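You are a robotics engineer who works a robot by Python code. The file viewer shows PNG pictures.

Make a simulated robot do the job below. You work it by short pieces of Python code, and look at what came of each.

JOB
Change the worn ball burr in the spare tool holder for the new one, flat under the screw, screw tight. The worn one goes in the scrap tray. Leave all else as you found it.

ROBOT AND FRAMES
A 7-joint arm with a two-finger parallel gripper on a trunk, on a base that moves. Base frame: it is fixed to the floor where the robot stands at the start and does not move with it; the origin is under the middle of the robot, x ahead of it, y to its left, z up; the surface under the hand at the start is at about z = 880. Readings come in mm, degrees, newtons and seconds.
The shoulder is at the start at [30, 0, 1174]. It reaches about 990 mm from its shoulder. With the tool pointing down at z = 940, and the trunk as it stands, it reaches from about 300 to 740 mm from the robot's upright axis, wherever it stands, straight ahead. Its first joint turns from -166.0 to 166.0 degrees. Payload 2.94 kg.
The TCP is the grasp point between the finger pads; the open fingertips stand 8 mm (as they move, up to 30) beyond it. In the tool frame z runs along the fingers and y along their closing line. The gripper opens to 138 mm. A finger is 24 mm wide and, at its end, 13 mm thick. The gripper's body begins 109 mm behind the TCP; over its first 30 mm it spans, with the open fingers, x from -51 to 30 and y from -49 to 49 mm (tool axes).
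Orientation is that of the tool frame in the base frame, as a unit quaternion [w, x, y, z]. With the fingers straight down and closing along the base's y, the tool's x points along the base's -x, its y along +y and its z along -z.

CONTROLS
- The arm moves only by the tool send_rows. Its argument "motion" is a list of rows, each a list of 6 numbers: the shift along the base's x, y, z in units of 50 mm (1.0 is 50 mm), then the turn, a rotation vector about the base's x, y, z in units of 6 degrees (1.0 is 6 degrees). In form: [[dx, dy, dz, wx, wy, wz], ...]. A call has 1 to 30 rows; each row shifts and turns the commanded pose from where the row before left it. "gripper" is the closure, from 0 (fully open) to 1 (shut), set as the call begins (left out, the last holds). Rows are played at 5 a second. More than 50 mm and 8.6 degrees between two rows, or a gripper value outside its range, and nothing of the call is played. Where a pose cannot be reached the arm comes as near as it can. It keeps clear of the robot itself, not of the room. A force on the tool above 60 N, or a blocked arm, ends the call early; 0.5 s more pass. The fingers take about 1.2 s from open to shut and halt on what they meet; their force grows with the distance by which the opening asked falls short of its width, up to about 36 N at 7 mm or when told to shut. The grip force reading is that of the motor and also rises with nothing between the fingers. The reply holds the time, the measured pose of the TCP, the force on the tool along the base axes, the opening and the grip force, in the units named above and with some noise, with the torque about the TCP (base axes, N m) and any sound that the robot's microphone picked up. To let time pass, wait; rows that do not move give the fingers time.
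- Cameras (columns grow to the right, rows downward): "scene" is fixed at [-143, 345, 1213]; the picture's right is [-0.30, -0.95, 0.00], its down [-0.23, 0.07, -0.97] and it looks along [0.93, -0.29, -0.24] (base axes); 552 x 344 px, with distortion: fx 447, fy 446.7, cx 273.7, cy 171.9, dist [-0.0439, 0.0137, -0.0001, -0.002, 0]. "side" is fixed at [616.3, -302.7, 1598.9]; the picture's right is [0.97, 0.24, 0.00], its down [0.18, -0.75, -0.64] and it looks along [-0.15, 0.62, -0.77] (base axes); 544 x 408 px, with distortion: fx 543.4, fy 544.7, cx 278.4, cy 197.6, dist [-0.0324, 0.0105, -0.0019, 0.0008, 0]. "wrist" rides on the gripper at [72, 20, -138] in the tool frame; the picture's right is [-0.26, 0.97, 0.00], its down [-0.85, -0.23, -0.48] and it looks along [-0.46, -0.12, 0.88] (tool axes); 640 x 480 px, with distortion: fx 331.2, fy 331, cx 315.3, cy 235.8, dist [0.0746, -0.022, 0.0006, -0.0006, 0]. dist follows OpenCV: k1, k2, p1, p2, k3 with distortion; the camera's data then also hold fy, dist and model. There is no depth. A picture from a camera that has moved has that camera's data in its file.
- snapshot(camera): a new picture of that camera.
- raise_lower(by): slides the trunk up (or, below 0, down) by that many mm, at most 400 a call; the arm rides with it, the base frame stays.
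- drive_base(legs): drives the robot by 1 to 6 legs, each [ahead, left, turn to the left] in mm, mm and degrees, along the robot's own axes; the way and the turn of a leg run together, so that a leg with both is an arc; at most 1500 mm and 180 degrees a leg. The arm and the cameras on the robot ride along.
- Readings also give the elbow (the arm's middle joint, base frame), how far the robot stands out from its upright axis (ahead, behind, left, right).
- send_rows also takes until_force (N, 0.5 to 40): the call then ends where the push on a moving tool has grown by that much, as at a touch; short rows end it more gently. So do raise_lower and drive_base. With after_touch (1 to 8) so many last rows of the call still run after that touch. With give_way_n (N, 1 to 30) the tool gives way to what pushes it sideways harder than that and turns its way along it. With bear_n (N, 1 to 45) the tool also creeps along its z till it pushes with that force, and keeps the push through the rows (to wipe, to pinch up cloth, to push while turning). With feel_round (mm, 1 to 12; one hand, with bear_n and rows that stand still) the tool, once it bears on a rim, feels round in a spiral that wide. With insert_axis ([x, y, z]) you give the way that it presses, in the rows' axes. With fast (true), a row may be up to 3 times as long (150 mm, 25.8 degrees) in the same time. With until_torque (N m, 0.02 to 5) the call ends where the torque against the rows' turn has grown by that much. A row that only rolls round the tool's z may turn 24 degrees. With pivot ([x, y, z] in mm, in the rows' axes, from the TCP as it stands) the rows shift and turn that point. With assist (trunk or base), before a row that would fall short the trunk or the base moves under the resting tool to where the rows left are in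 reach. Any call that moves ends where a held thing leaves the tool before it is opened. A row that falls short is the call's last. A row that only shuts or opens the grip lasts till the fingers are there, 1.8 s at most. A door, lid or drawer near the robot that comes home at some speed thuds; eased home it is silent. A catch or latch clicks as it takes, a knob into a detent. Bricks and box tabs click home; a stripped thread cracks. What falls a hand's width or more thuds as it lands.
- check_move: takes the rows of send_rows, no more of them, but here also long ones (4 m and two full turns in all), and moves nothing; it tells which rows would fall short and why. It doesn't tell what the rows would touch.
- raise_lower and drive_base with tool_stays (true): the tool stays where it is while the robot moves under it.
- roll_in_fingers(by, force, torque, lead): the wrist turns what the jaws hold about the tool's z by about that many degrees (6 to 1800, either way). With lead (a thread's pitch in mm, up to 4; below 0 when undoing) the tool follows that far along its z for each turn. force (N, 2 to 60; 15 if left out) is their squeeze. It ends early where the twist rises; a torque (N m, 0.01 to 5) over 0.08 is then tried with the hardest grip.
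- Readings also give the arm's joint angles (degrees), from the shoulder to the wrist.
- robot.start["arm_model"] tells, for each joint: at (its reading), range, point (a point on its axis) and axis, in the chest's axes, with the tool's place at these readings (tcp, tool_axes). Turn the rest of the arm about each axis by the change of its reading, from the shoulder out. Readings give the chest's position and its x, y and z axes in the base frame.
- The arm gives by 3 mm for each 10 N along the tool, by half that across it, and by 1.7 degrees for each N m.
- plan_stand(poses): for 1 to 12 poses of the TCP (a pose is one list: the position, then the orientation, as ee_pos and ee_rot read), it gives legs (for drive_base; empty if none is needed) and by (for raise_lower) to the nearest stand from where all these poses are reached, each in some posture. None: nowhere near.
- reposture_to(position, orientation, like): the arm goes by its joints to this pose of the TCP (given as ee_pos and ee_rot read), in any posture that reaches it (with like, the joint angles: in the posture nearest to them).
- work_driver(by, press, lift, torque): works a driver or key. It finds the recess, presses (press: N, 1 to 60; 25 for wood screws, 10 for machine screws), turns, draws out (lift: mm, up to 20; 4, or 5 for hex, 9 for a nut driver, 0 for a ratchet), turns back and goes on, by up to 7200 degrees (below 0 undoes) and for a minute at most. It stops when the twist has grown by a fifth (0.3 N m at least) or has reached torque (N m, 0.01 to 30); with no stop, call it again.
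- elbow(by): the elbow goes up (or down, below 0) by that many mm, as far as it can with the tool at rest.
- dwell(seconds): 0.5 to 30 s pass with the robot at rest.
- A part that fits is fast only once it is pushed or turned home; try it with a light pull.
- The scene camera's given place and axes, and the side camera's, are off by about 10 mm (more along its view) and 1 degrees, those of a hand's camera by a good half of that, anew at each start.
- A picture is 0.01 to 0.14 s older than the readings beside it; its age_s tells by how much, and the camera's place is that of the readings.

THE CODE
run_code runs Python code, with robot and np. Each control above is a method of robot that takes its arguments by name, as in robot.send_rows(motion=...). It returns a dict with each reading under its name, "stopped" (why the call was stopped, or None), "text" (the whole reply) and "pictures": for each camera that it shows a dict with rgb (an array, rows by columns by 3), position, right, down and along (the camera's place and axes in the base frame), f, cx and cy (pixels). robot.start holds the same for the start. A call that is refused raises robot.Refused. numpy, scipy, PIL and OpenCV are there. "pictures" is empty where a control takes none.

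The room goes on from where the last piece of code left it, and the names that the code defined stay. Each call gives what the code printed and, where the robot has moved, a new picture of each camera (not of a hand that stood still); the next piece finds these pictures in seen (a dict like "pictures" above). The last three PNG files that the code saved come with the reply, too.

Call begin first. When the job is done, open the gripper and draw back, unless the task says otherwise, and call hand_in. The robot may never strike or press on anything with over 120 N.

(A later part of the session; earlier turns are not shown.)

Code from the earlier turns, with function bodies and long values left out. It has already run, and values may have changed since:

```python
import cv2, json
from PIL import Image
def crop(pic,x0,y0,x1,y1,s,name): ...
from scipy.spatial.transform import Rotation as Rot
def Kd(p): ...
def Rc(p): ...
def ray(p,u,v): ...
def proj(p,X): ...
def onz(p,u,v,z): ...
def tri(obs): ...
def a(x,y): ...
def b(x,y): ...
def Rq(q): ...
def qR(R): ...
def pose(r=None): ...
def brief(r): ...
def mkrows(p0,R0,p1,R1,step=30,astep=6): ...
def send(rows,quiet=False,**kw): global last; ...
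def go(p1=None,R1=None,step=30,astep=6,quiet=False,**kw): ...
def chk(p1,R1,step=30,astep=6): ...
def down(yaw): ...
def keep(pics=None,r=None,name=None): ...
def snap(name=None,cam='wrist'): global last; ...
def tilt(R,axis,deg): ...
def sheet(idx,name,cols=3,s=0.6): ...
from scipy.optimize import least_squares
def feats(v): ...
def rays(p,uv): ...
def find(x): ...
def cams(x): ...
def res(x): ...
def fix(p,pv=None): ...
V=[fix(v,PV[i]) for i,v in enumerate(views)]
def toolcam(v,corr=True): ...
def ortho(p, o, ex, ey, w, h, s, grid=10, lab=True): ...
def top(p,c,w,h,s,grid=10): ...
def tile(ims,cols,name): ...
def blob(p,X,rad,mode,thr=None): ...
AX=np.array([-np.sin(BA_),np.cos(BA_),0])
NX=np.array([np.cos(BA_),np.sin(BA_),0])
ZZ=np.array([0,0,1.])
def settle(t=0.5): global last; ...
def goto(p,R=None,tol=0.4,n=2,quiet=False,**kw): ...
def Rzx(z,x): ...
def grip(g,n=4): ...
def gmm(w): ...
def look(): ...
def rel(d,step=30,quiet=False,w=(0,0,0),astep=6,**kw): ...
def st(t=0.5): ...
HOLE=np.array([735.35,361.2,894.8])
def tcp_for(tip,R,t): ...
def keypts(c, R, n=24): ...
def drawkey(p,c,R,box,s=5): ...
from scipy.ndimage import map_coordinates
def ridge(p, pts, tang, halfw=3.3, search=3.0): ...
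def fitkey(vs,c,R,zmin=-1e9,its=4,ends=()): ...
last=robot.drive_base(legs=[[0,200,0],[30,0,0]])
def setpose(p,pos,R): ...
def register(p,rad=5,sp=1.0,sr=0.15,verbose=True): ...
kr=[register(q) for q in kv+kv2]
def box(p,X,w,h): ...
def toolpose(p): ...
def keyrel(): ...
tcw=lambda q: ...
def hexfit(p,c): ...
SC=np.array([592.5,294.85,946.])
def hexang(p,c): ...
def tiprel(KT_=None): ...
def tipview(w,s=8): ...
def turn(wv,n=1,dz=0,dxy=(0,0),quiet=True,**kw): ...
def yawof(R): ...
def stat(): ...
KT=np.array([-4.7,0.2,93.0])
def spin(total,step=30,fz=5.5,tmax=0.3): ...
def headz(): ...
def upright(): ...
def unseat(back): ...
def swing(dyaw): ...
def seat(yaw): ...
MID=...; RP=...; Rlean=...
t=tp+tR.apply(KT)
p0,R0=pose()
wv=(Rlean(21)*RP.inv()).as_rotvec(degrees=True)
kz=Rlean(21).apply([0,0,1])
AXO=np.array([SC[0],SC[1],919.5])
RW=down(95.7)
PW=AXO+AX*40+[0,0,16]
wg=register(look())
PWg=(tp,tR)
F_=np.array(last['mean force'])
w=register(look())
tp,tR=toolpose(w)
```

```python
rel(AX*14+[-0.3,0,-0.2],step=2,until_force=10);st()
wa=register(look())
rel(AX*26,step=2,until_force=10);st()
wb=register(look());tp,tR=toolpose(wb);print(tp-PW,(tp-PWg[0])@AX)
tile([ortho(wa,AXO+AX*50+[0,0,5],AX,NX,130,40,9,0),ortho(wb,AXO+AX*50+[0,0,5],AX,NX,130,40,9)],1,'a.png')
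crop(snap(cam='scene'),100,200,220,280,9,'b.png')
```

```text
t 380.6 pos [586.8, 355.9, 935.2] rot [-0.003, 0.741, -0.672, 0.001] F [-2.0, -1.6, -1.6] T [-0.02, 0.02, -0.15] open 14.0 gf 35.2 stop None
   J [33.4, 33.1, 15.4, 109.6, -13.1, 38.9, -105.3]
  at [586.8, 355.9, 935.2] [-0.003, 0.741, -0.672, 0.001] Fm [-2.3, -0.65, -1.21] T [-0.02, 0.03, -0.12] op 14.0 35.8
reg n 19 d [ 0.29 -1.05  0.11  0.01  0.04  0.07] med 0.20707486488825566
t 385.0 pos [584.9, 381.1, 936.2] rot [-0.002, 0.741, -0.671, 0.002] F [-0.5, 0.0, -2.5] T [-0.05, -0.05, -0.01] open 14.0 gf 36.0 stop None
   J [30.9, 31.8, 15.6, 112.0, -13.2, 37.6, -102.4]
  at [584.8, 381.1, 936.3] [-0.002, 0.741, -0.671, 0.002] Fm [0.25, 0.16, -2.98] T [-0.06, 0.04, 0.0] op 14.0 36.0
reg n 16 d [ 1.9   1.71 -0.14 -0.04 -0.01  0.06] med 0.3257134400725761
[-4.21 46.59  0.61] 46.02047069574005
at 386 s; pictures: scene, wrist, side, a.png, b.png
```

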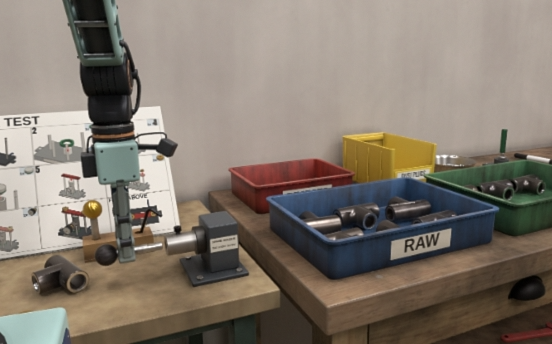

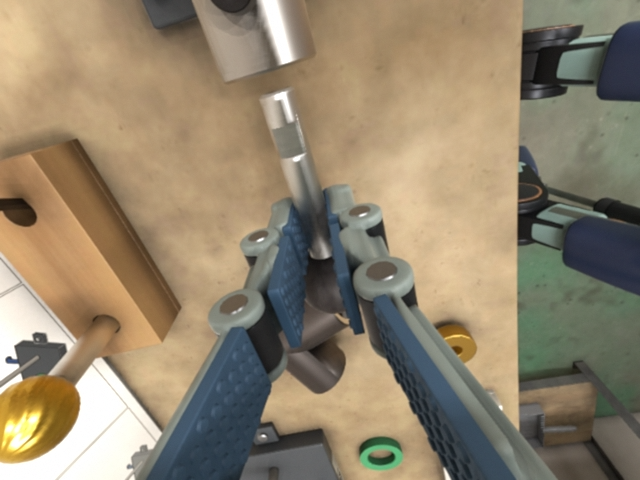

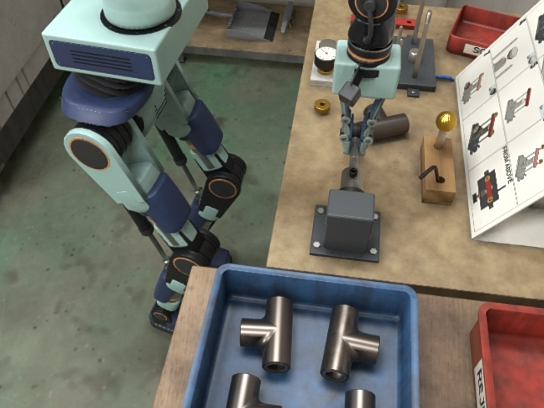

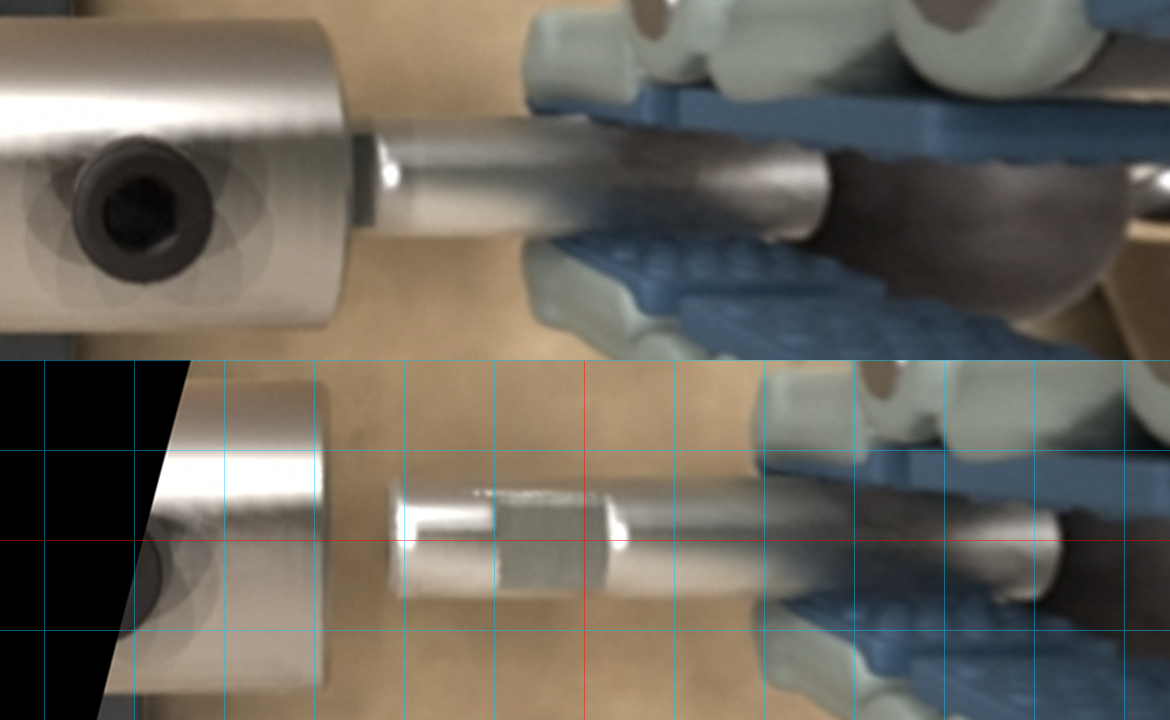

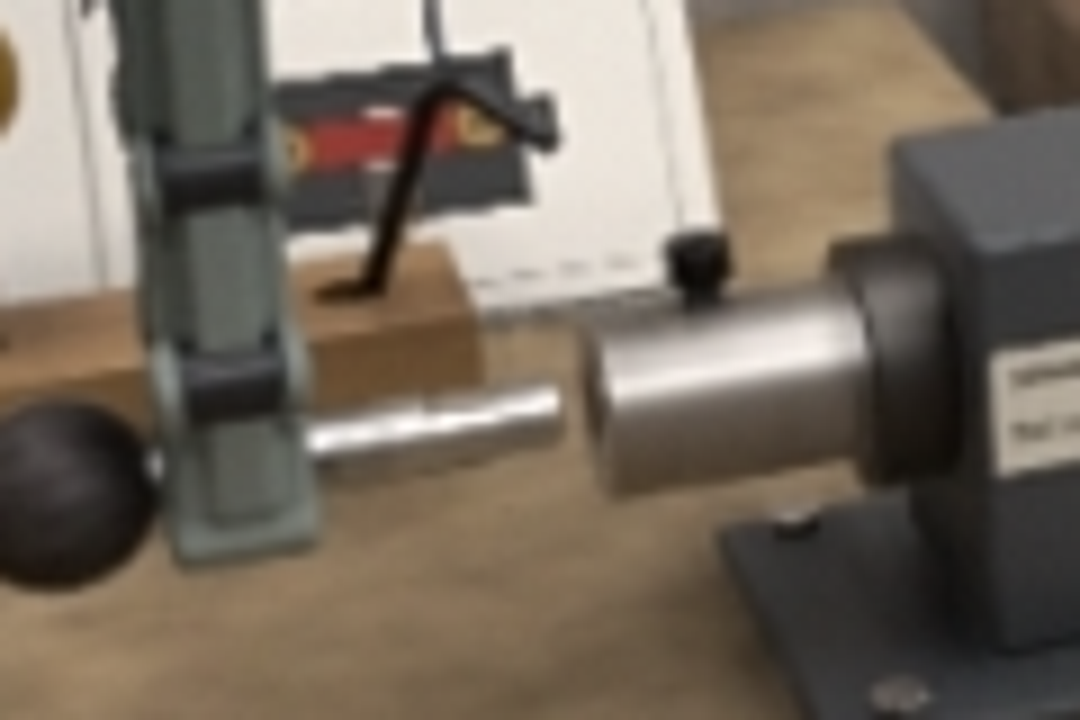

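```python
wworn=wb
rel([0,0,60],step=10,until_force=5,quiet=True)
go([580,420,1160],down(60),astep=6)
chk([640,780,1170],down(20))
go([620,700,1170],down(20),astep=6);st();s1=look()
go([660,820,1170],down(20),astep=6);st();s2=look()
tile([s1['rgb'],s2['rgb']],2,'a.png')
```

```text
t 390.0 pos [577.8, 418.3, 1161.7] rot [-0.001, -0.498, 0.867, 0.003] F [0.3, 0.5, -3.2] T [0.01, 0.02, 0.0] open 14.0 gf 35.7 stop None
   J [26.8, 10.6, 14.9, 99.9, -2.7, 70.1, -70.7]
every row is in reach
t 392.5 pos [620.7, 703.1, 1170.7] rot [0.003, -0.175, 0.985, -0.001] F [-0.6, 0.2, -2.9] T [-0.02, 0.04, -0.01] open 14.0 gf 35.8 stop None
   J [-5.5, 20.9, 20.7, 85.3, -7.7, 74.9, 7.1]
  at [620.9, 702.8, 1170.9] [0.001, -0.177, 0.984, -0.001] Fm [-0.08, 0.04, -2.77] T [0.02, 0.05, 0.0] op 14.0 36.1
t 394.5 pos [657.6, 820.1, 1167.1] rot [0.0, -0.171, 0.985, -0.002] F [-0.5, -0.2, -2.0] T [0.04, 0.08, 0.01] open 14.0 gf 36.2 stop None
   J [-19.3, 36.8, 20.6, 61.4, -12.4, 83.9, 18.0]
  at [657.4, 820.1, 1166.9] [0.0, -0.171, 0.985, -0.002] Fm [0.09, 0.38, -2.85] T [0.0, 0.07, -0.01] op 14.0 35.8
at 395 s; pictures: scene, wrist, side, a.png
```

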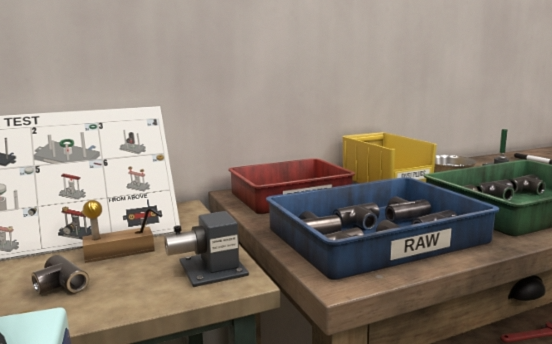

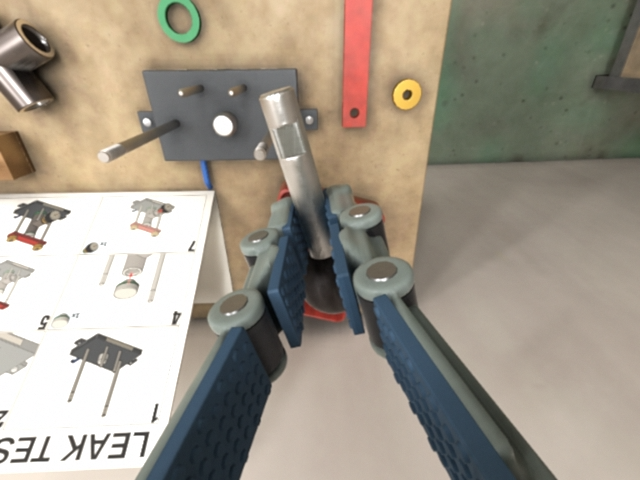

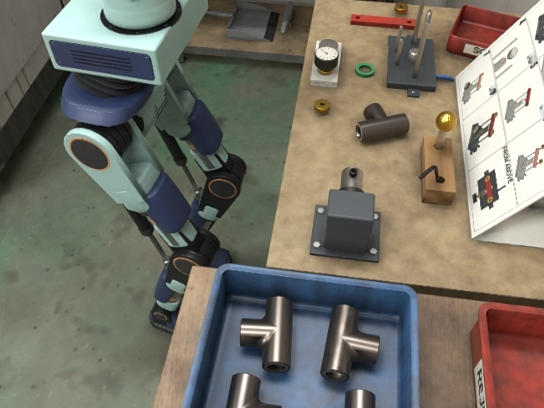

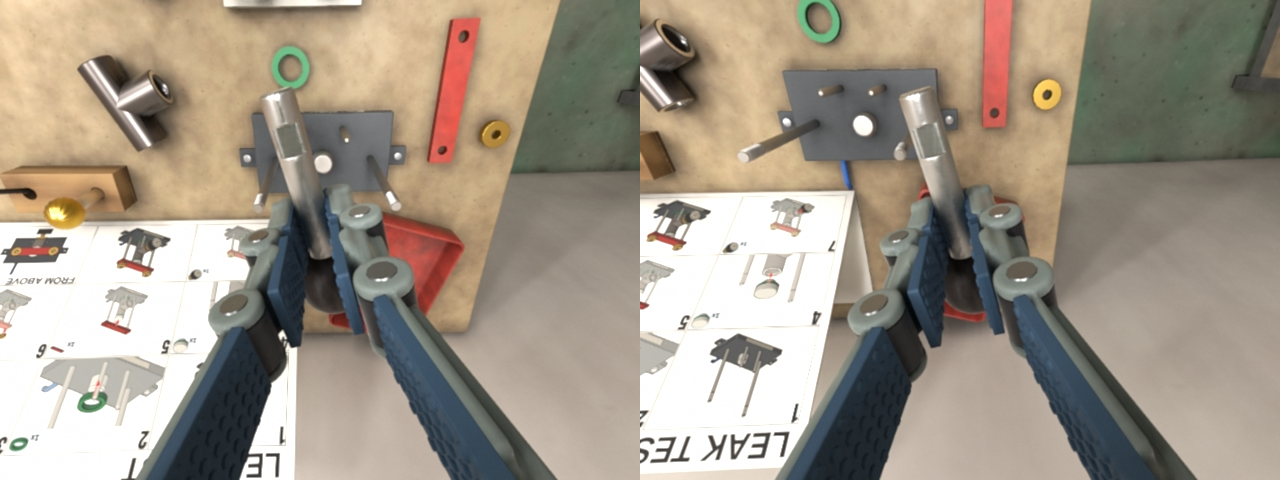

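```python
go([670,800,1160],down(-45),astep=7);st();s3=look()
go([690,760,1160],down(-5),astep=7);st();s4=look()
go([700,850,1150],down(100),astep=8);st();s5=look()
tile([s3['rgb'],s4['rgb'],s5['rgb']],3,'a.png')
tile([top(q,[780,840,905],320,320,2,20) for q in (s3,s4,s5)],3,'b.png')
```

```text
t 397.4 pos [673.9, 798.6, 1160.9] rot [0.0, 0.382, 0.924, 0.002] F [-0.6, -0.7, -3.0] T [0.02, 0.01, 0.04] open 14.0 gf 35.5 stop None
   J [-23.8, 36.0, 7.3, 62.0, -4.3, 81.9, 75.5]
  at [674.4, 798.4, 1160.9] [0.002, 0.38, 0.925, 0.003] Fm [0.14, -0.07, -2.78] T [0.03, 0.03, -0.03] op 14.0 35.9
t 399.5 pos [690.1, 761.5, 1158.7] rot [-0.003, 0.044, 0.999, -0.002] F [-0.4, 0.6, -3.3] T [0.0, 0.07, -0.01] open 14.0 gf 35.5 stop None
   J [-16.2, 36.7, 14.0, 61.7, -8.4, 83.0, 34.0]
  at [690.0, 761.5, 1158.7] [-0.004, 0.045, 0.999, -0.004] Fm [-0.03, 0.26, -2.37] T [0.07, 0.03, -0.04] op 14.0 35.9
t 403.1 pos [699.8, 849.4, 1152.1] rot [-0.003, 0.765, -0.644, -0.003] F [1.3, 0.4, -2.2] T [-0.09, 0.01, 0.01] open 14.0 gf 35.7 stop None
   J [-18.1, 50.1, 33.4, 43.2, -24.6, 91.4, -59.2]
  at [699.8, 849.0, 1152.3] [-0.003, 0.764, -0.645, -0.003] Fm [0.15, -0.14, -2.96] T [-0.07, -0.02, 0.03] op 14.0 35.9
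at 404 s; pictures: scene, wrist, side, a.png, b.png
```

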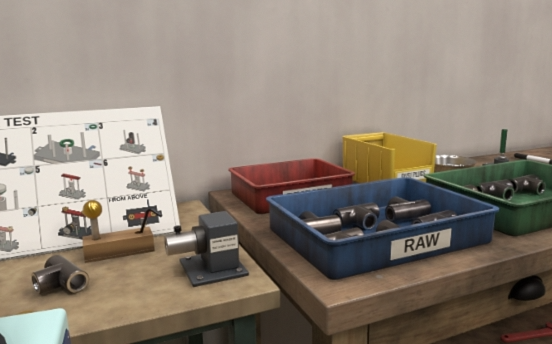

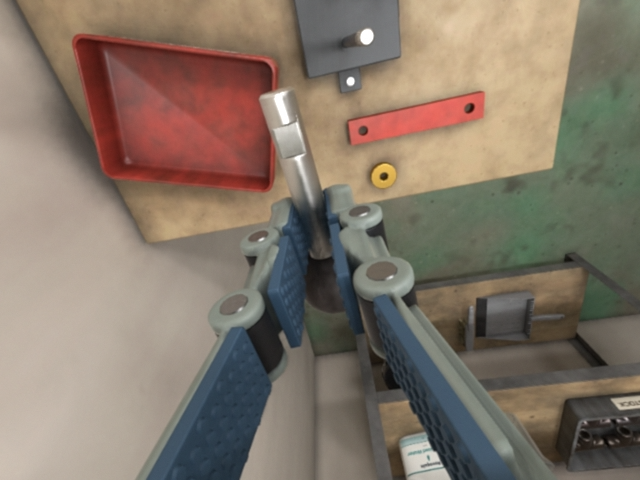

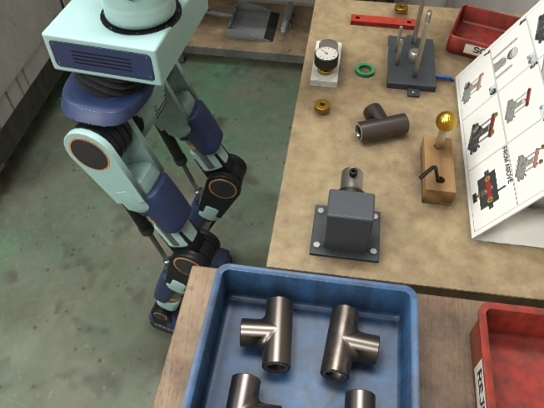

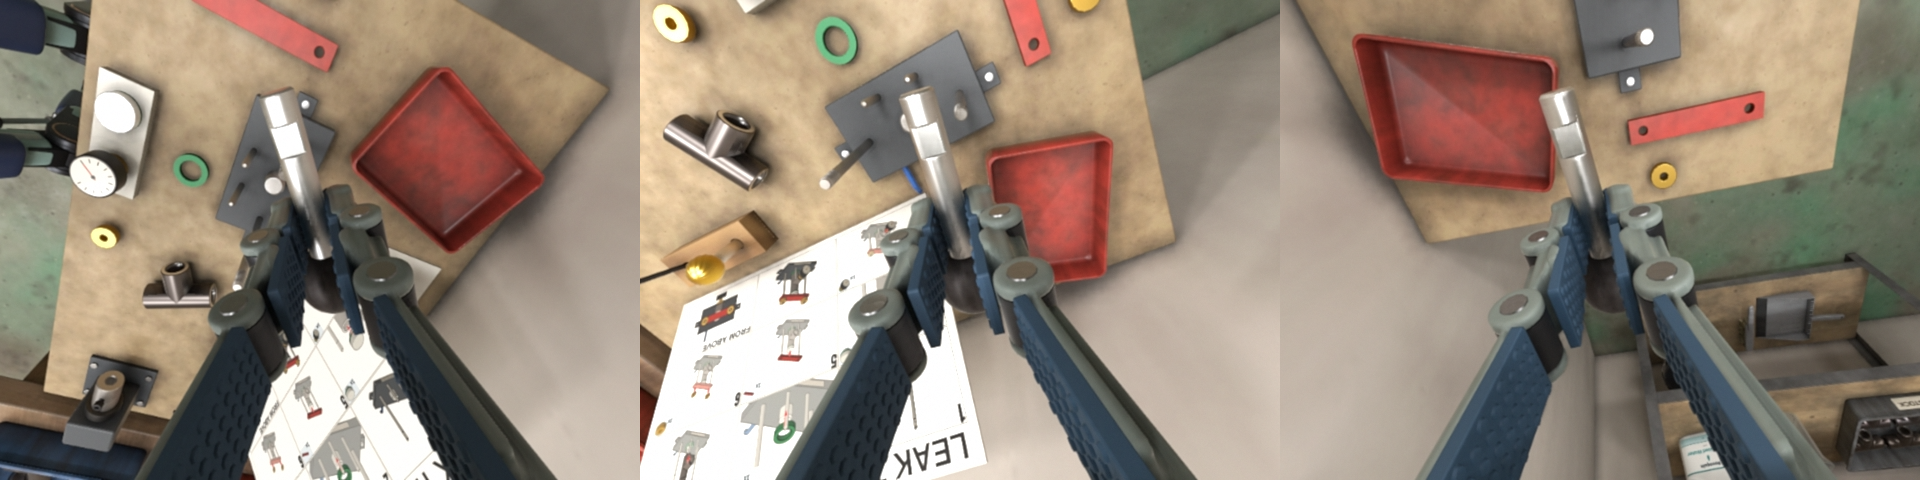

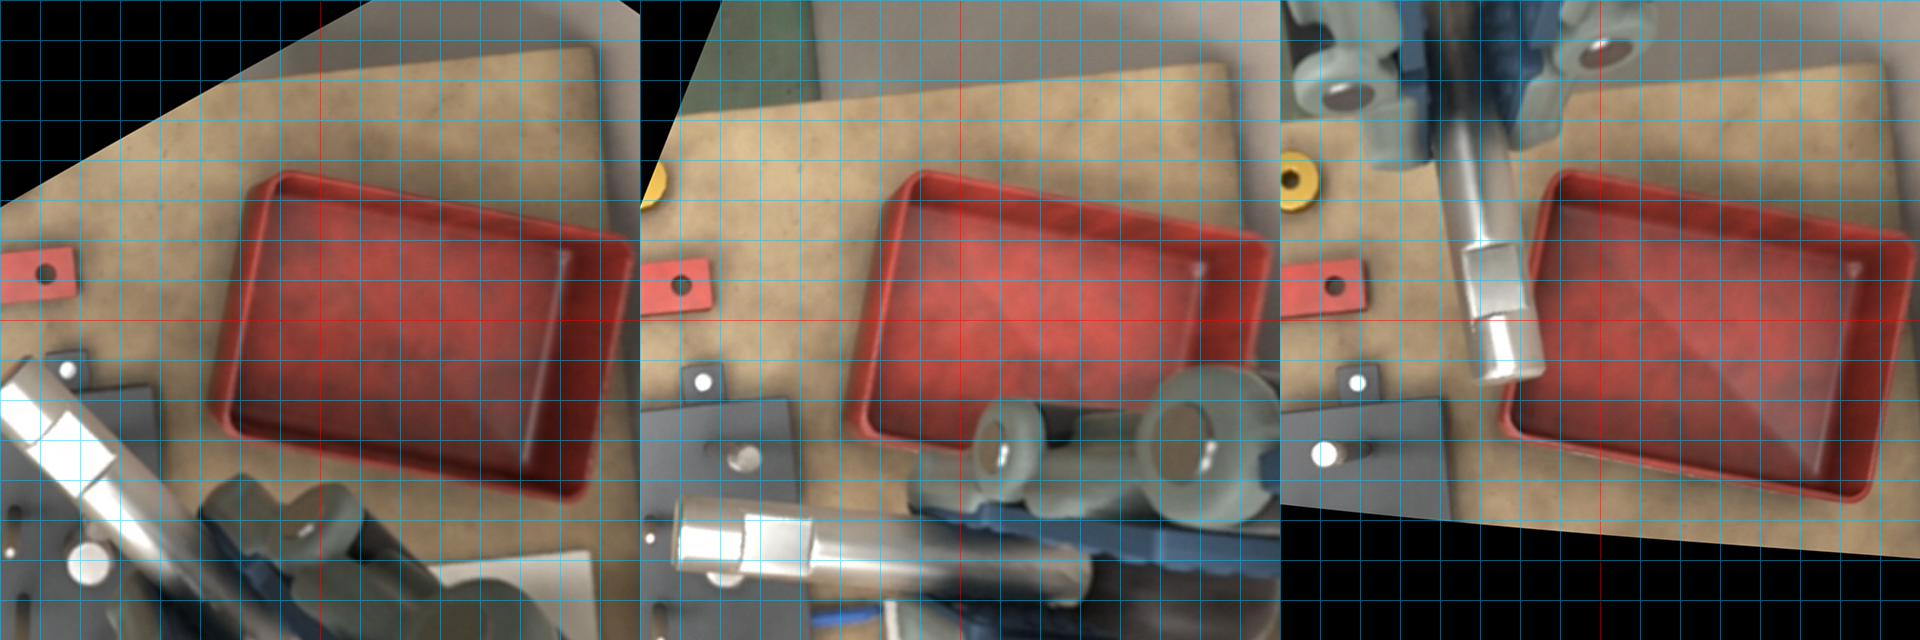

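```python
print('post top',tri([(s5,366,37),(s2,260,154)]), 'post2',tri([(s2,104,157),(s4,185,183)]))
RS=tilt(down(-11),Rot.from_euler('z',-11,degrees=True).apply([0,1,0]),-8);print(RS.apply([0,0,1]))
PS=np.array([822,835,893.])
print(robot.plan_stand(poses=[list(PS)+qR(RS),list(PS+[-10,0,130])+qR(RS)])['text'])
go([700,830,1150],down(-11),astep=8);st()
p0,R0=pose()
print(robot.check_move(motion=mkrows(p0,R0,PS+[-15,0,130],RS)+mkrows(PS+[-15,0,130],RS,PS,RS))['text'])
```

```text
post top (array([ 659.03,  775.68, 1025.71]), [0.18, 0.18]) post2 (array([ 669.04,  661.31, 1034.31]), [0.5, 0.5])
[ 0.14 -0.03 -0.99]
legs: [[150.0, 75.0, 0.0]]
by: 0.0
t 406.9 pos [699.0, 828.1, 1149.4] rot [-0.002, 0.092, 0.996, -0.001] F [0.1, 0.6, -3.0] T [0.02, 0.08, -0.03] open 14.0 gf 35.8 stop None
   J [-22.0, 45.5, 16.5, 48.3, -11.5, 87.7, 45.2]
  at [699.2, 828.7, 1148.4] [-0.002, 0.092, 0.996, -0.001] Fm [0.29, -0.14, -3.04] T [0.01, 0.06, -0.01] op 14.0 35.8
every row is in reach
at 407 s; pictures: scene, wrist, side
```

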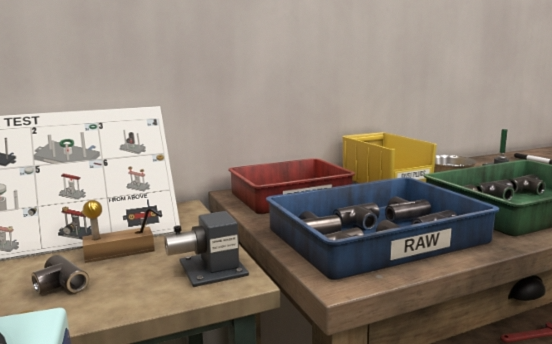

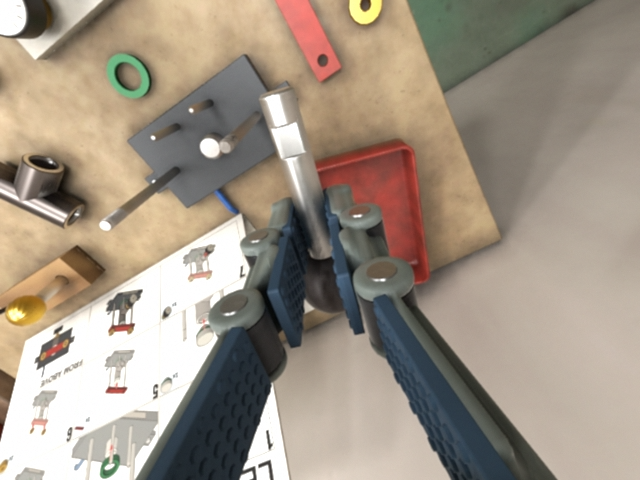

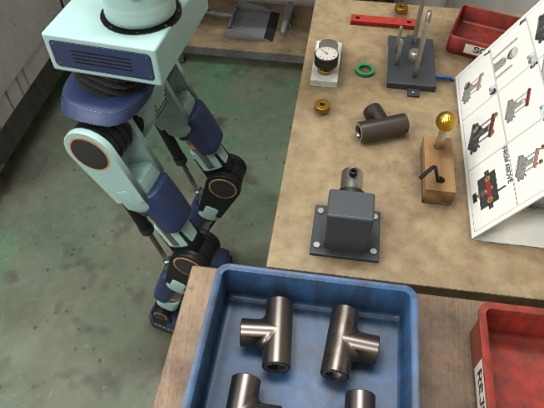

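```python
go([785,835,1085],RS,step=15,until_force=6);st()
go(PS+[-4,0,55],RS,step=12,until_force=5);st();print(last['joint angles'],last['elbow'])
w=look()
tile([top(w,[800,835,905],260,220,3,20)],1,'a.png')
```

```text
t 412.2 pos [784.7, 835.6, 1085.6] rot [0.07, 0.096, 0.993, -0.003] F [0.3, -0.4, -2.9] T [0.01, 0.09, 0.03] open 14.0 gf 35.8 stop None
   J [-24.3, 58.8, 12.8, 33.8, -16.1, 82.0, 43.2]
  at [784.7, 835.6, 1085.4] [0.07, 0.096, 0.993, -0.005] Fm [0.29, 0.21, -2.66] T [0.04, 0.07, -0.04] op 14.0 36.0
t 418.9 pos [817.1, 834.6, 947.4] rot [0.069, 0.096, 0.993, -0.008] F [-0.5, 0.1, -2.7] T [0.0, 0.06, 0.0] open 14.0 gf 35.9 stop None
   J [-24.5, 74.4, 11.2, 25.2, -16.3, 75.1, 41.7]
  at [817.2, 834.6, 947.3] [0.068, 0.096, 0.993, -0.007] Fm [-0.05, -0.13, -2.87] T [0.03, 0.05, -0.03] op 14.0 35.8
[-24.5, 74.3, 11.2, 25.2, -16.3, 75.1, 41.7] [473.9, 675.8, 1241.1]
at 419 s; pictures: scene, wrist, side, a.png
```

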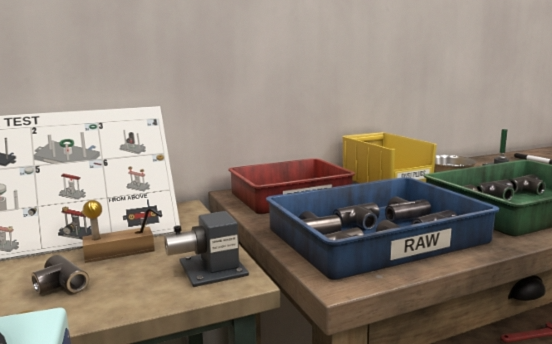

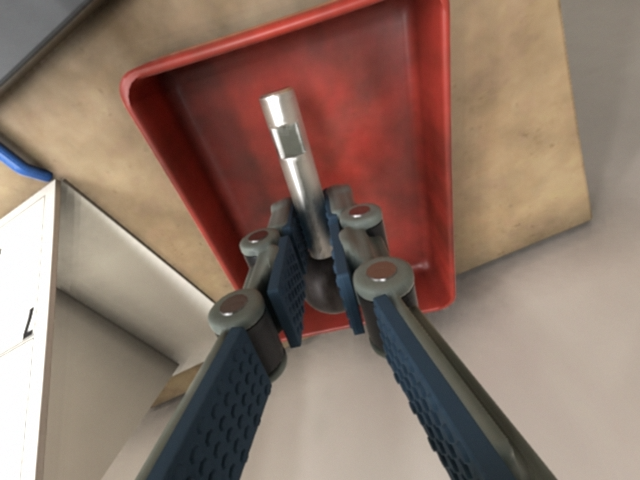

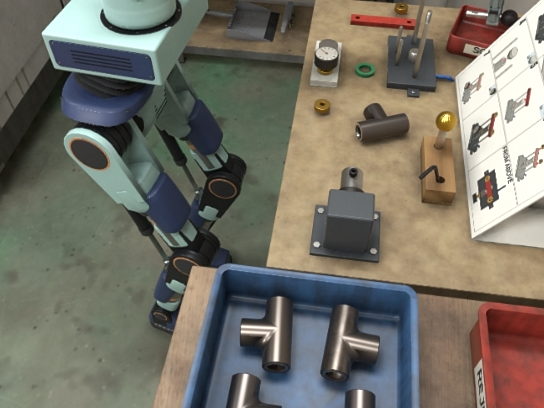

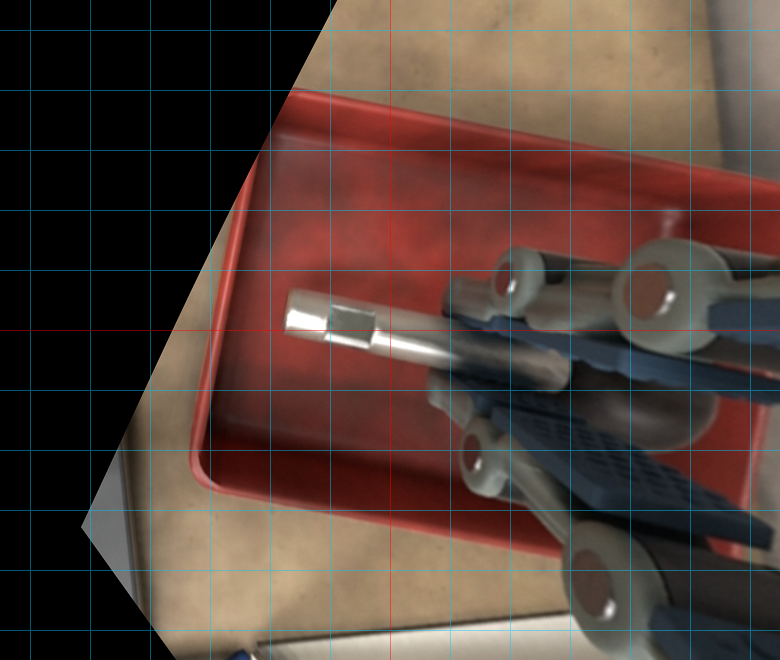

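```python
rel([2,0,-42],step=5,until_force=3);st()
if not last['stopped']:
    rel([0,0,-18],step=1.2,until_force=3);st()
grip(gmm(20),3);grip(gmm(42),3)
w=look()
rel([-6,0,60],step=8,until_force=4);st()
w2=look()
tile([w['rgb'],w2['rgb']],2,'a.png')
```

```text
t 421.6 pos [818.6, 835.6, 904.8] rot [0.068, 0.096, 0.993, -0.007] F [-0.6, 0.3, -3.7] T [0.03, 0.02, 0.03] open 14.0 gf 35.8 stop None
   J [-24.7, 78.5, 10.8, 23.7, -16.3, 72.4, 41.8]
  at [818.7, 835.4, 904.9] [0.068, 0.096, 0.993, -0.007] Fm [-0.23, 0.04, -2.82] T [0.04, 0.06, 0.03] op 14.0 35.5
t 425.2 pos [819.1, 834.5, 893.7] rot [0.068, 0.096, 0.993, -0.006] F [1.1, -0.4, -1.7] T [0.05, 0.03, -0.02] open 14.0 gf 35.7 stop stopped in row 13: the force on the tool changed by as much as was asked; the commanded pose now lies on the row's line, as far along as the tool got
   J [-24.6, 79.0, 10.7, 24.5, -16.2, 71.1, 41.9]
  at [819.1, 834.5, 893.7] [0.068, 0.096, 0.993, -0.007] Fm [0.3, 0.14, -1.98] T [0.02, 0.03, -0.04] op 14.0 35.8
opening 19.7 gf 0.1 F [0.5, -0.37, 1.79]
opening 40.9 gf 0.1 F [0.11, -0.16, 3.94]
t 431.5 pos [812.9, 836.4, 953.7] rot [0.069, 0.095, 0.993, -0.007] F [0.4, 0.7, 0.9] T [0.0, -0.01, 0.01] open 41.9 gf 0.0 stop None
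   J [-24.5, 72.3, 10.6, 28.4, -15.7, 74.0, 42.2]
  at [812.9, 836.4, 953.6] [0.068, 0.096, 0.993, -0.007] Fm [0.39, -0.01, 0.23] T [0.01, 0.0, 0.04] op 41.9 0.1
at 432 s; pictures: scene, wrist, side, a.png
```

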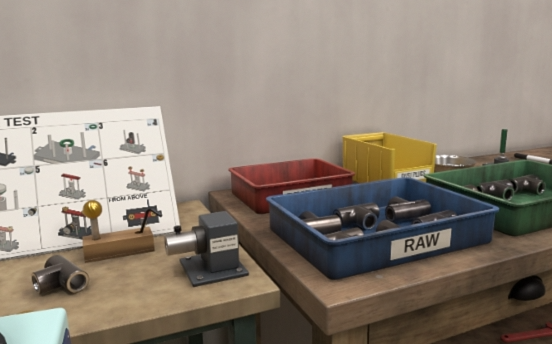

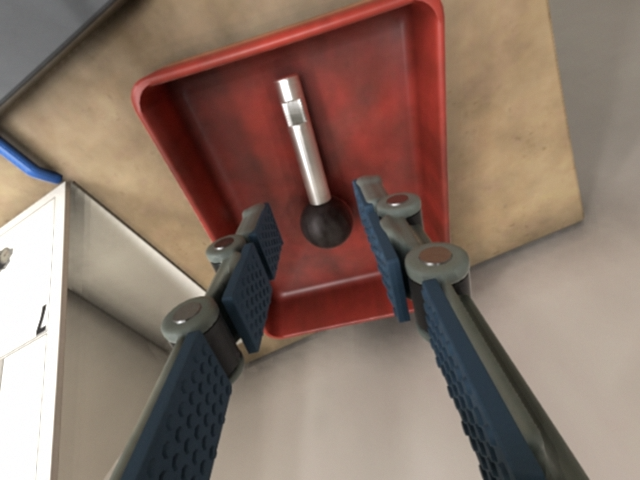

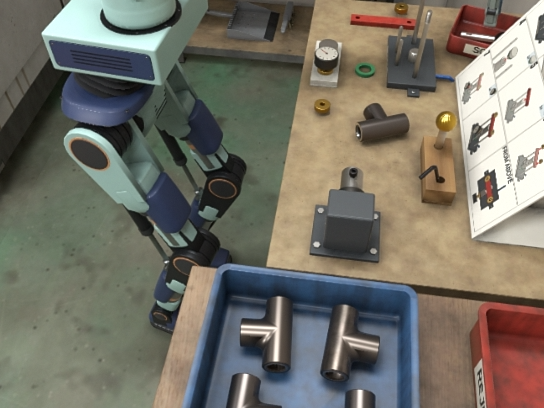

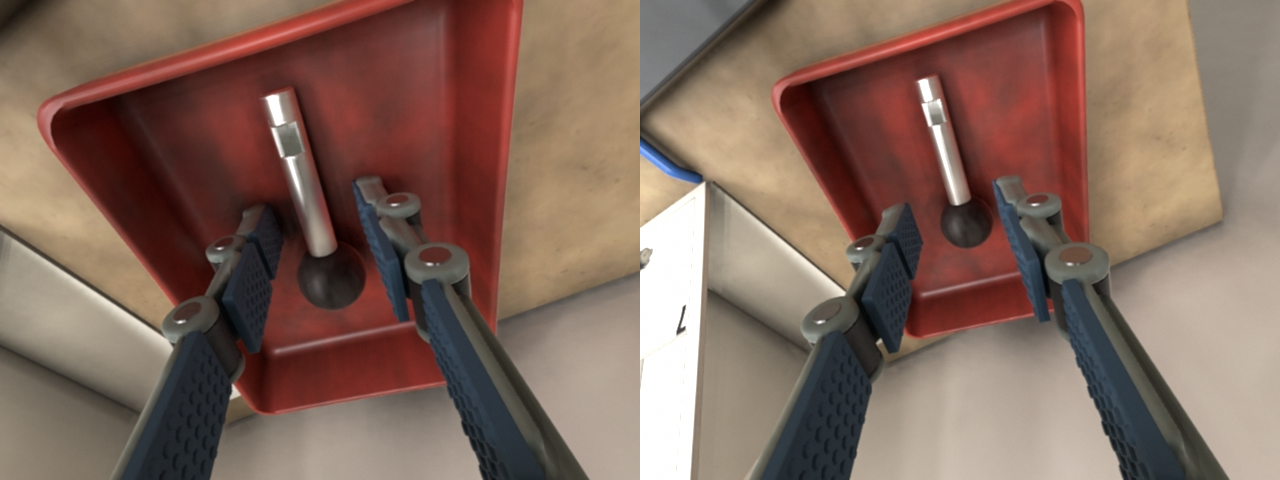

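```python
go([785,835,1090],RS,step=20)
go([690,820,1150],down(-11),step=25)
go([600,480,1130],down(-60),astep=6)
Rb=tilt(down(-84.3),NX,-25)
go([582,410,985],Rb,step=20,gripper=0.0,until_force=8);st()
wbore=register(look())
FACE=AXO+AX*21
tile([ortho(wbore,FACE,-NX,-ZZ,60,70,10,5)],1,'a.png')
def circfit(p,X,r,dark=False):
    # fit sphere centre ray from colour edge
    im=p['rgb'].astype(float);f_=(im[...,0]-im[...,2])/(im.sum(2)+1) if not dark else -im.mean(2)
    o=np.array(p['position']);d=X-o;D_=np.linalg.norm(d);d/=D_;a_=np.cross(d,[0.1,0.2,1]);a_/=np.linalg.norm(a_);b_=np.cross(d,a_)
    rr=np.arange(r-5,r+5,0.1);pts=[]
    for t in np.radians(np.arange(0,360,6)):
        e_=np.cos(t)*a_+np.sin(t)*b_;uv=proj(p,X+rr[:,None]*e_)
        v=map_coordinates(f_,[uv[:,1],uv[:,0]],order=1,mode='nearest');g=np.convolve(np.gradient(v),np.ones(7)/7,'same');k=np.argmin(g[4:-4])+4
        pts.append([rr[k]*np.cos(t),rr[k]*np.sin(t)])
    pts=np.array(pts);s=least_squares(lambda x:np.hypot(pts[:,0]-x[0],pts[:,1]-x[1])-x[2],[0,0,r],loss='cauchy',f_scale=0.3)
    return X+s.x[0]*a_+s.x[1]*b_,s.x[2]
NB=np.array([727.7,441,954.])
o=[]
for p in [V[0],V[2],V[3],V[5],V[12],kr[2],kr[3],kr[6]]:
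    X,r_=circfit(p,NB,17);o.append((p,*proj(p,X)[0]));print(X,r_)
NB,e_=tri(o);print(NB,e_)
tile([top(V[12],[620,470,876],200,200,4,20)],1,'b.png')
```

```text
t 433.9 pos [786.9, 832.0, 1091.7] rot [0.068, 0.096, 0.993, -0.007] F [0.2, 0.2, -1.1] T [-0.03, 0.04, 0.01] open 41.9 gf 0.1 stop None
   J [-25.1, 59.9, 10.5, 30.5, -14.4, 84.2, 42.0]
t 435.3 pos [689.7, 820.4, 1148.5] rot [0.004, 0.096, 0.995, 0.001] F [0.5, -0.7, 0.3] T [0.01, -0.01, 0.01] open 41.9 gf 0.0 stop None
   J [-22.6, 41.7, 13.2, 54.8, -9.1, 83.9, 44.8]
t 438.1 pos [598.1, 480.5, 1128.9] rot [-0.001, 0.499, 0.867, 0.0] F [0.2, 0.3, -0.4] T [0.02, -0.01, -0.03] open 41.9 gf 0.1 stop None
   J [2.7, 13.1, -3.1, 101.8, 0.9, 65.2, 54.1]
t 444.9 pos [584.2, 411.3, 986.5] rot [0.158, 0.655, 0.724, -0.148] F [0.9, 0.0, 0.1] T [0.03, 0.0, 0.01] open 138.1 gf 0.1 stop None
   J [-11.9, 24.9, -13.5, 117.8, -30.8, 39.9, 108.6]
  at [584.1, 411.2, 987.0] [0.158, 0.655, 0.724, -0.147] Fm [-0.06, 0.1, -0.25] T [-0.01, -0.01, -0.04] op 138.1 0.1
reg n 29 d [ 0.03 -0.23  0.05 -0.05 -0.01 -0.01] med 0.2038628396615394
[728.03 440.75 954.23] 16.84231806325073
[727.61 441.1  954.05] 16.82501506875708
[727.42 441.12 954.  ] 16.80154705969925
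[727.72 441.   954.01] 16.61099526822222
[728.08 440.9  954.31] 16.660025082095636
[727.09 440.96 953.9 ] 16.728198714502547
[727.01 440.04 954.2 ] 16.69253989811895
[727.13 440.21 954.  ] 16.78640363040242
[727.04 440.19 954.93] [0.11, 0.08, 0.16, 0.07, 0.26, 0.06, 0.02, 0.11]
at 445 s; pictures: scene, wrist, side, a.png, b.png
```

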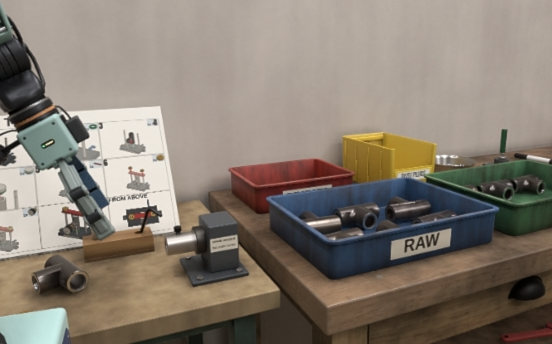

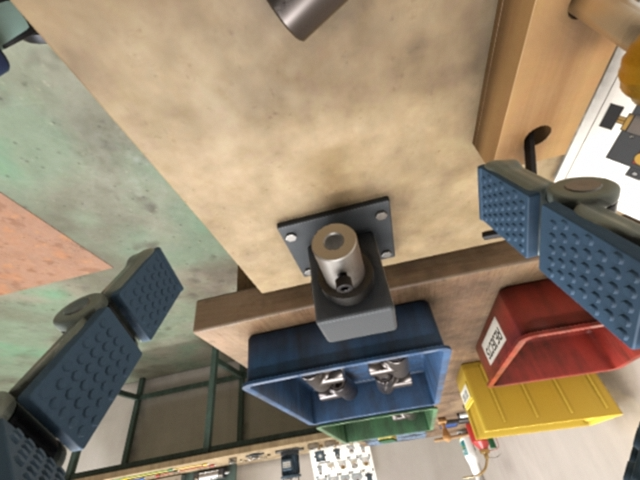

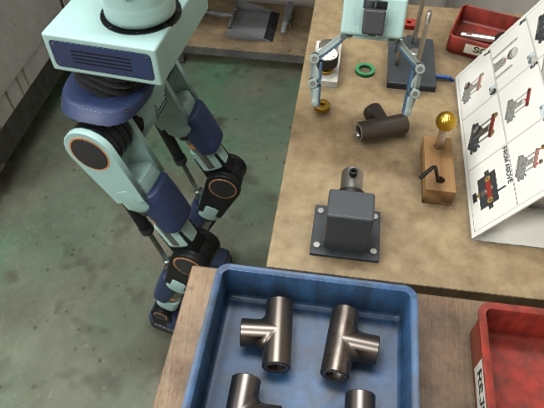

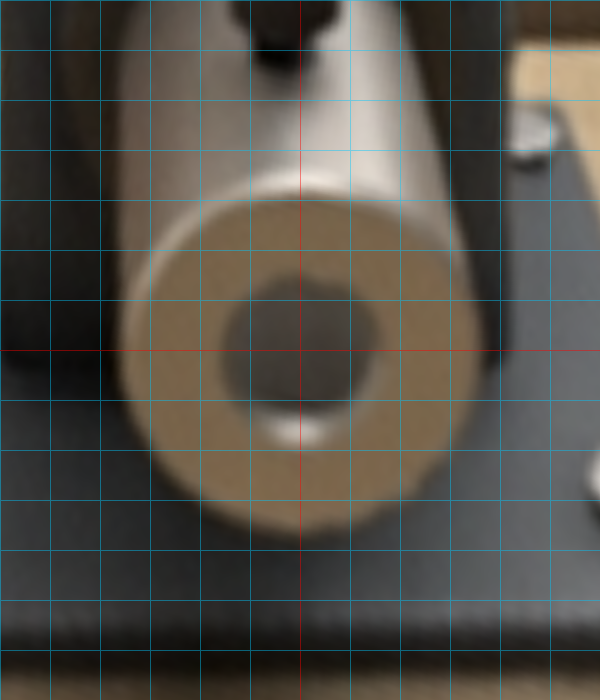

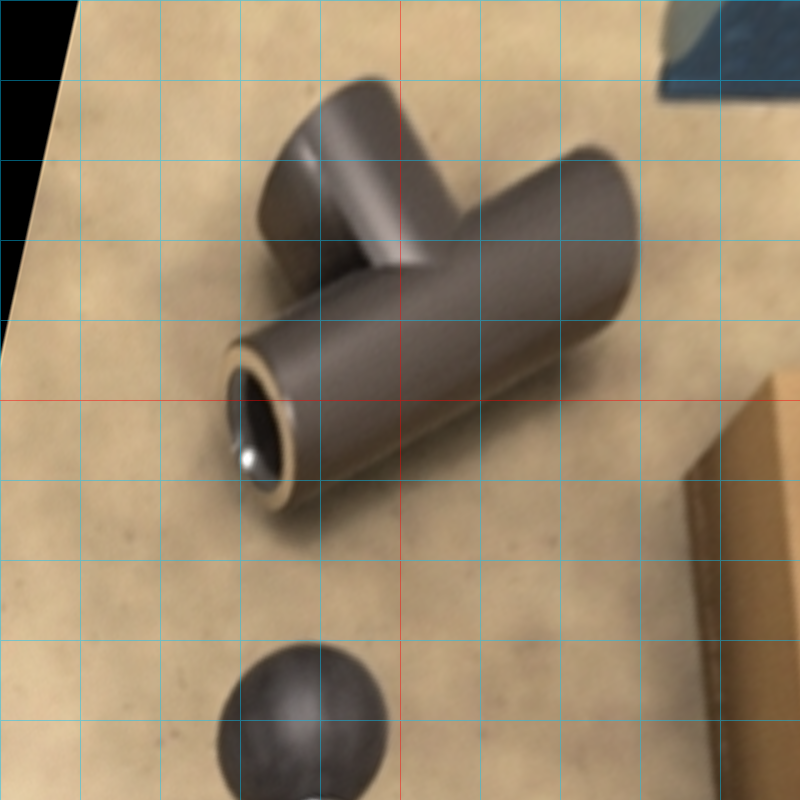

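```python
rel([0,0,70],quiet=True)
RT=down(-10);PT=NB+[0,0,16]
go(PT+[0,0,70],RT,gripper=gmm(58),astep=6);st()
w=register(look());tp,tR=toolpose(w);print(tp-PT)
rel(PT+[0,0,12]-tp,w=(RT*tR.inv()).as_rotvec(degrees=True),step=8,until_force=3);st()
w=register(look());tp,tR=toolpose(w);print(tp-PT)
rel(PT-tp,step=5,until_force=3);st()
w=register(look());tp,tR=toolpose(w);print(tp-PT)
if np.linalg.norm((tp-PT)[:2])>1.0: rel((PT-tp)*0.8,quiet=True);st()
grip(gmm(40),3);grip(1.0,5);st()
wt0=register(look());tp,tR=toolpose(wt0);print(tp-PT)
```

```text
t 449.8 pos [727.2, 437.4, 1042.0] rot [0.0, 0.088, 0.996, 0.002] F [0.2, 0.7, 0.2] T [0.02, -0.03, 0.0] open 58.4 gf 0.0 stop None
   J [15.5, 39.1, 11.2, 76.9, -7.6, 64.8, 7.0]
  at [727.2, 437.4, 1042.1] [0.001, 0.088, 0.996, 0.002] Fm [-0.09, 0.38, 0.23] T [0.0, -0.01, 0.0] op 58.4 0.1
reg n 75 d [-0.07 -0.21 -0.25  0.02  0.05  0.08] med 0.2931616970356714
[-0.59 -2.45 70.93]
t 453.0 pos [728.0, 440.6, 983.8] rot [0.0, 0.089, 0.996, 0.002] F [0.7, 0.4, -0.4] T [-0.03, -0.03, -0.01] open 58.4 gf 0.0 stop None
   J [14.8, 43.0, 10.4, 80.3, -8.2, 57.5, 7.7]
  at [728.2, 440.5, 983.4] [0.001, 0.089, 0.996, 0.002] Fm [-0.55, 0.19, -0.52] T [0.01, 0.01, 0.0] op 58.4 0.0
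reg n 62 d [-1.3  -0.12  0.04  0.07 -0.01 -0.03] med 0.3297927303204631
[-1.04  0.35 12.49]
t 454.5 pos [728.1, 440.9, 971.8] rot [0.001, 0.089, 0.996, 0.001] F [0.6, -0.1, 0.0] T [-0.04, 0.01, -0.02] open 58.4 gf 0.1 stop None
   J [14.7, 44.1, 10.2, 80.5, -8.3, 56.2, 7.8]
  at [728.0, 440.9, 971.6] [0.001, 0.089, 0.996, 0.002] Fm [0.13, -0.02, 0.47] T [-0.02, -0.03, 0.0] op 58.4 0.0
reg n 56 d [-0.21 -0.5  -1.26 -0.02 -0.07  0.05] med 0.47389775707696913
[-0.17 -0.57 -0.1 ]
opening 40.3 gf 0.1 F [-0.21, -0.25, -0.03]
opening 35.2 gf 36.1 F [0.35, 0.0, 0.07]
  at [728.1, 440.9, 971.7] [0.001, 0.089, 0.996, 0.002] Fm [-0.11, 0.22, -0.12] T [-0.02, -0.01, 0.03] op 35.2 36.2
reg n 39 d [-0.15 -0.51 -1.44 -0.05 -0.08  0.04] med 0.4374452925513026
[-0.07 -0.65 -0.24]
at 459 s; pictures: scene, wrist, side
```

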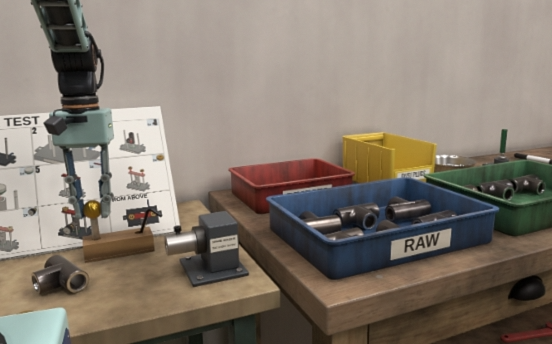

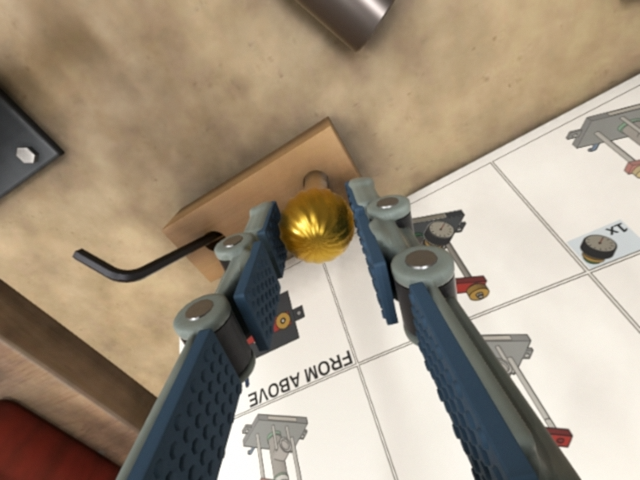

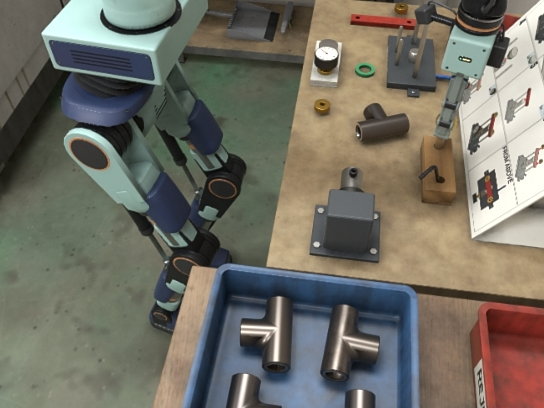

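```python
rel([0,0,24],step=2,until_force=7);st()
def three(name='a.png'):
    w=look();sc=snap(cam='scene');sd=snap(cam='side')
    A=cv2.resize(w['rgb'][150:210,285:345],None,fx=10,fy=10,interpolation=cv2.INTER_CUBIC)
    B=cv2.resize(sc['rgb'][200:250,70:120],None,fx=12,fy=12,interpolation=cv2.INTER_CUBIC)
    C=cv2.resize(sd['rgb'][110:160,415:465],None,fx=12,fy=12,interpolation=cv2.INTER_CUBIC)
    im=np.hstack([A,B,C])
    if name: Image.fromarray(im).save(name)
    return im
three()
```

```text
t 462.0 pos [730.4, 441.0, 994.0] rot [0.0, 0.089, 0.996, 0.001] F [0.1, 0.4, -2.5] T [0.01, 0.04, -0.01] open 35.2 gf 35.4 stop None
   J [14.7, 42.5, 10.3, 79.3, -7.9, 59.0, 7.6]
  at [730.5, 441.1, 994.0] [0.0, 0.089, 0.996, 0.001] Fm [-0.46, -0.03, -2.75] T [-0.01, 0.02, -0.03] op 35.2 36.0
at 463 s; pictures: scene, wrist, side, a.png
```

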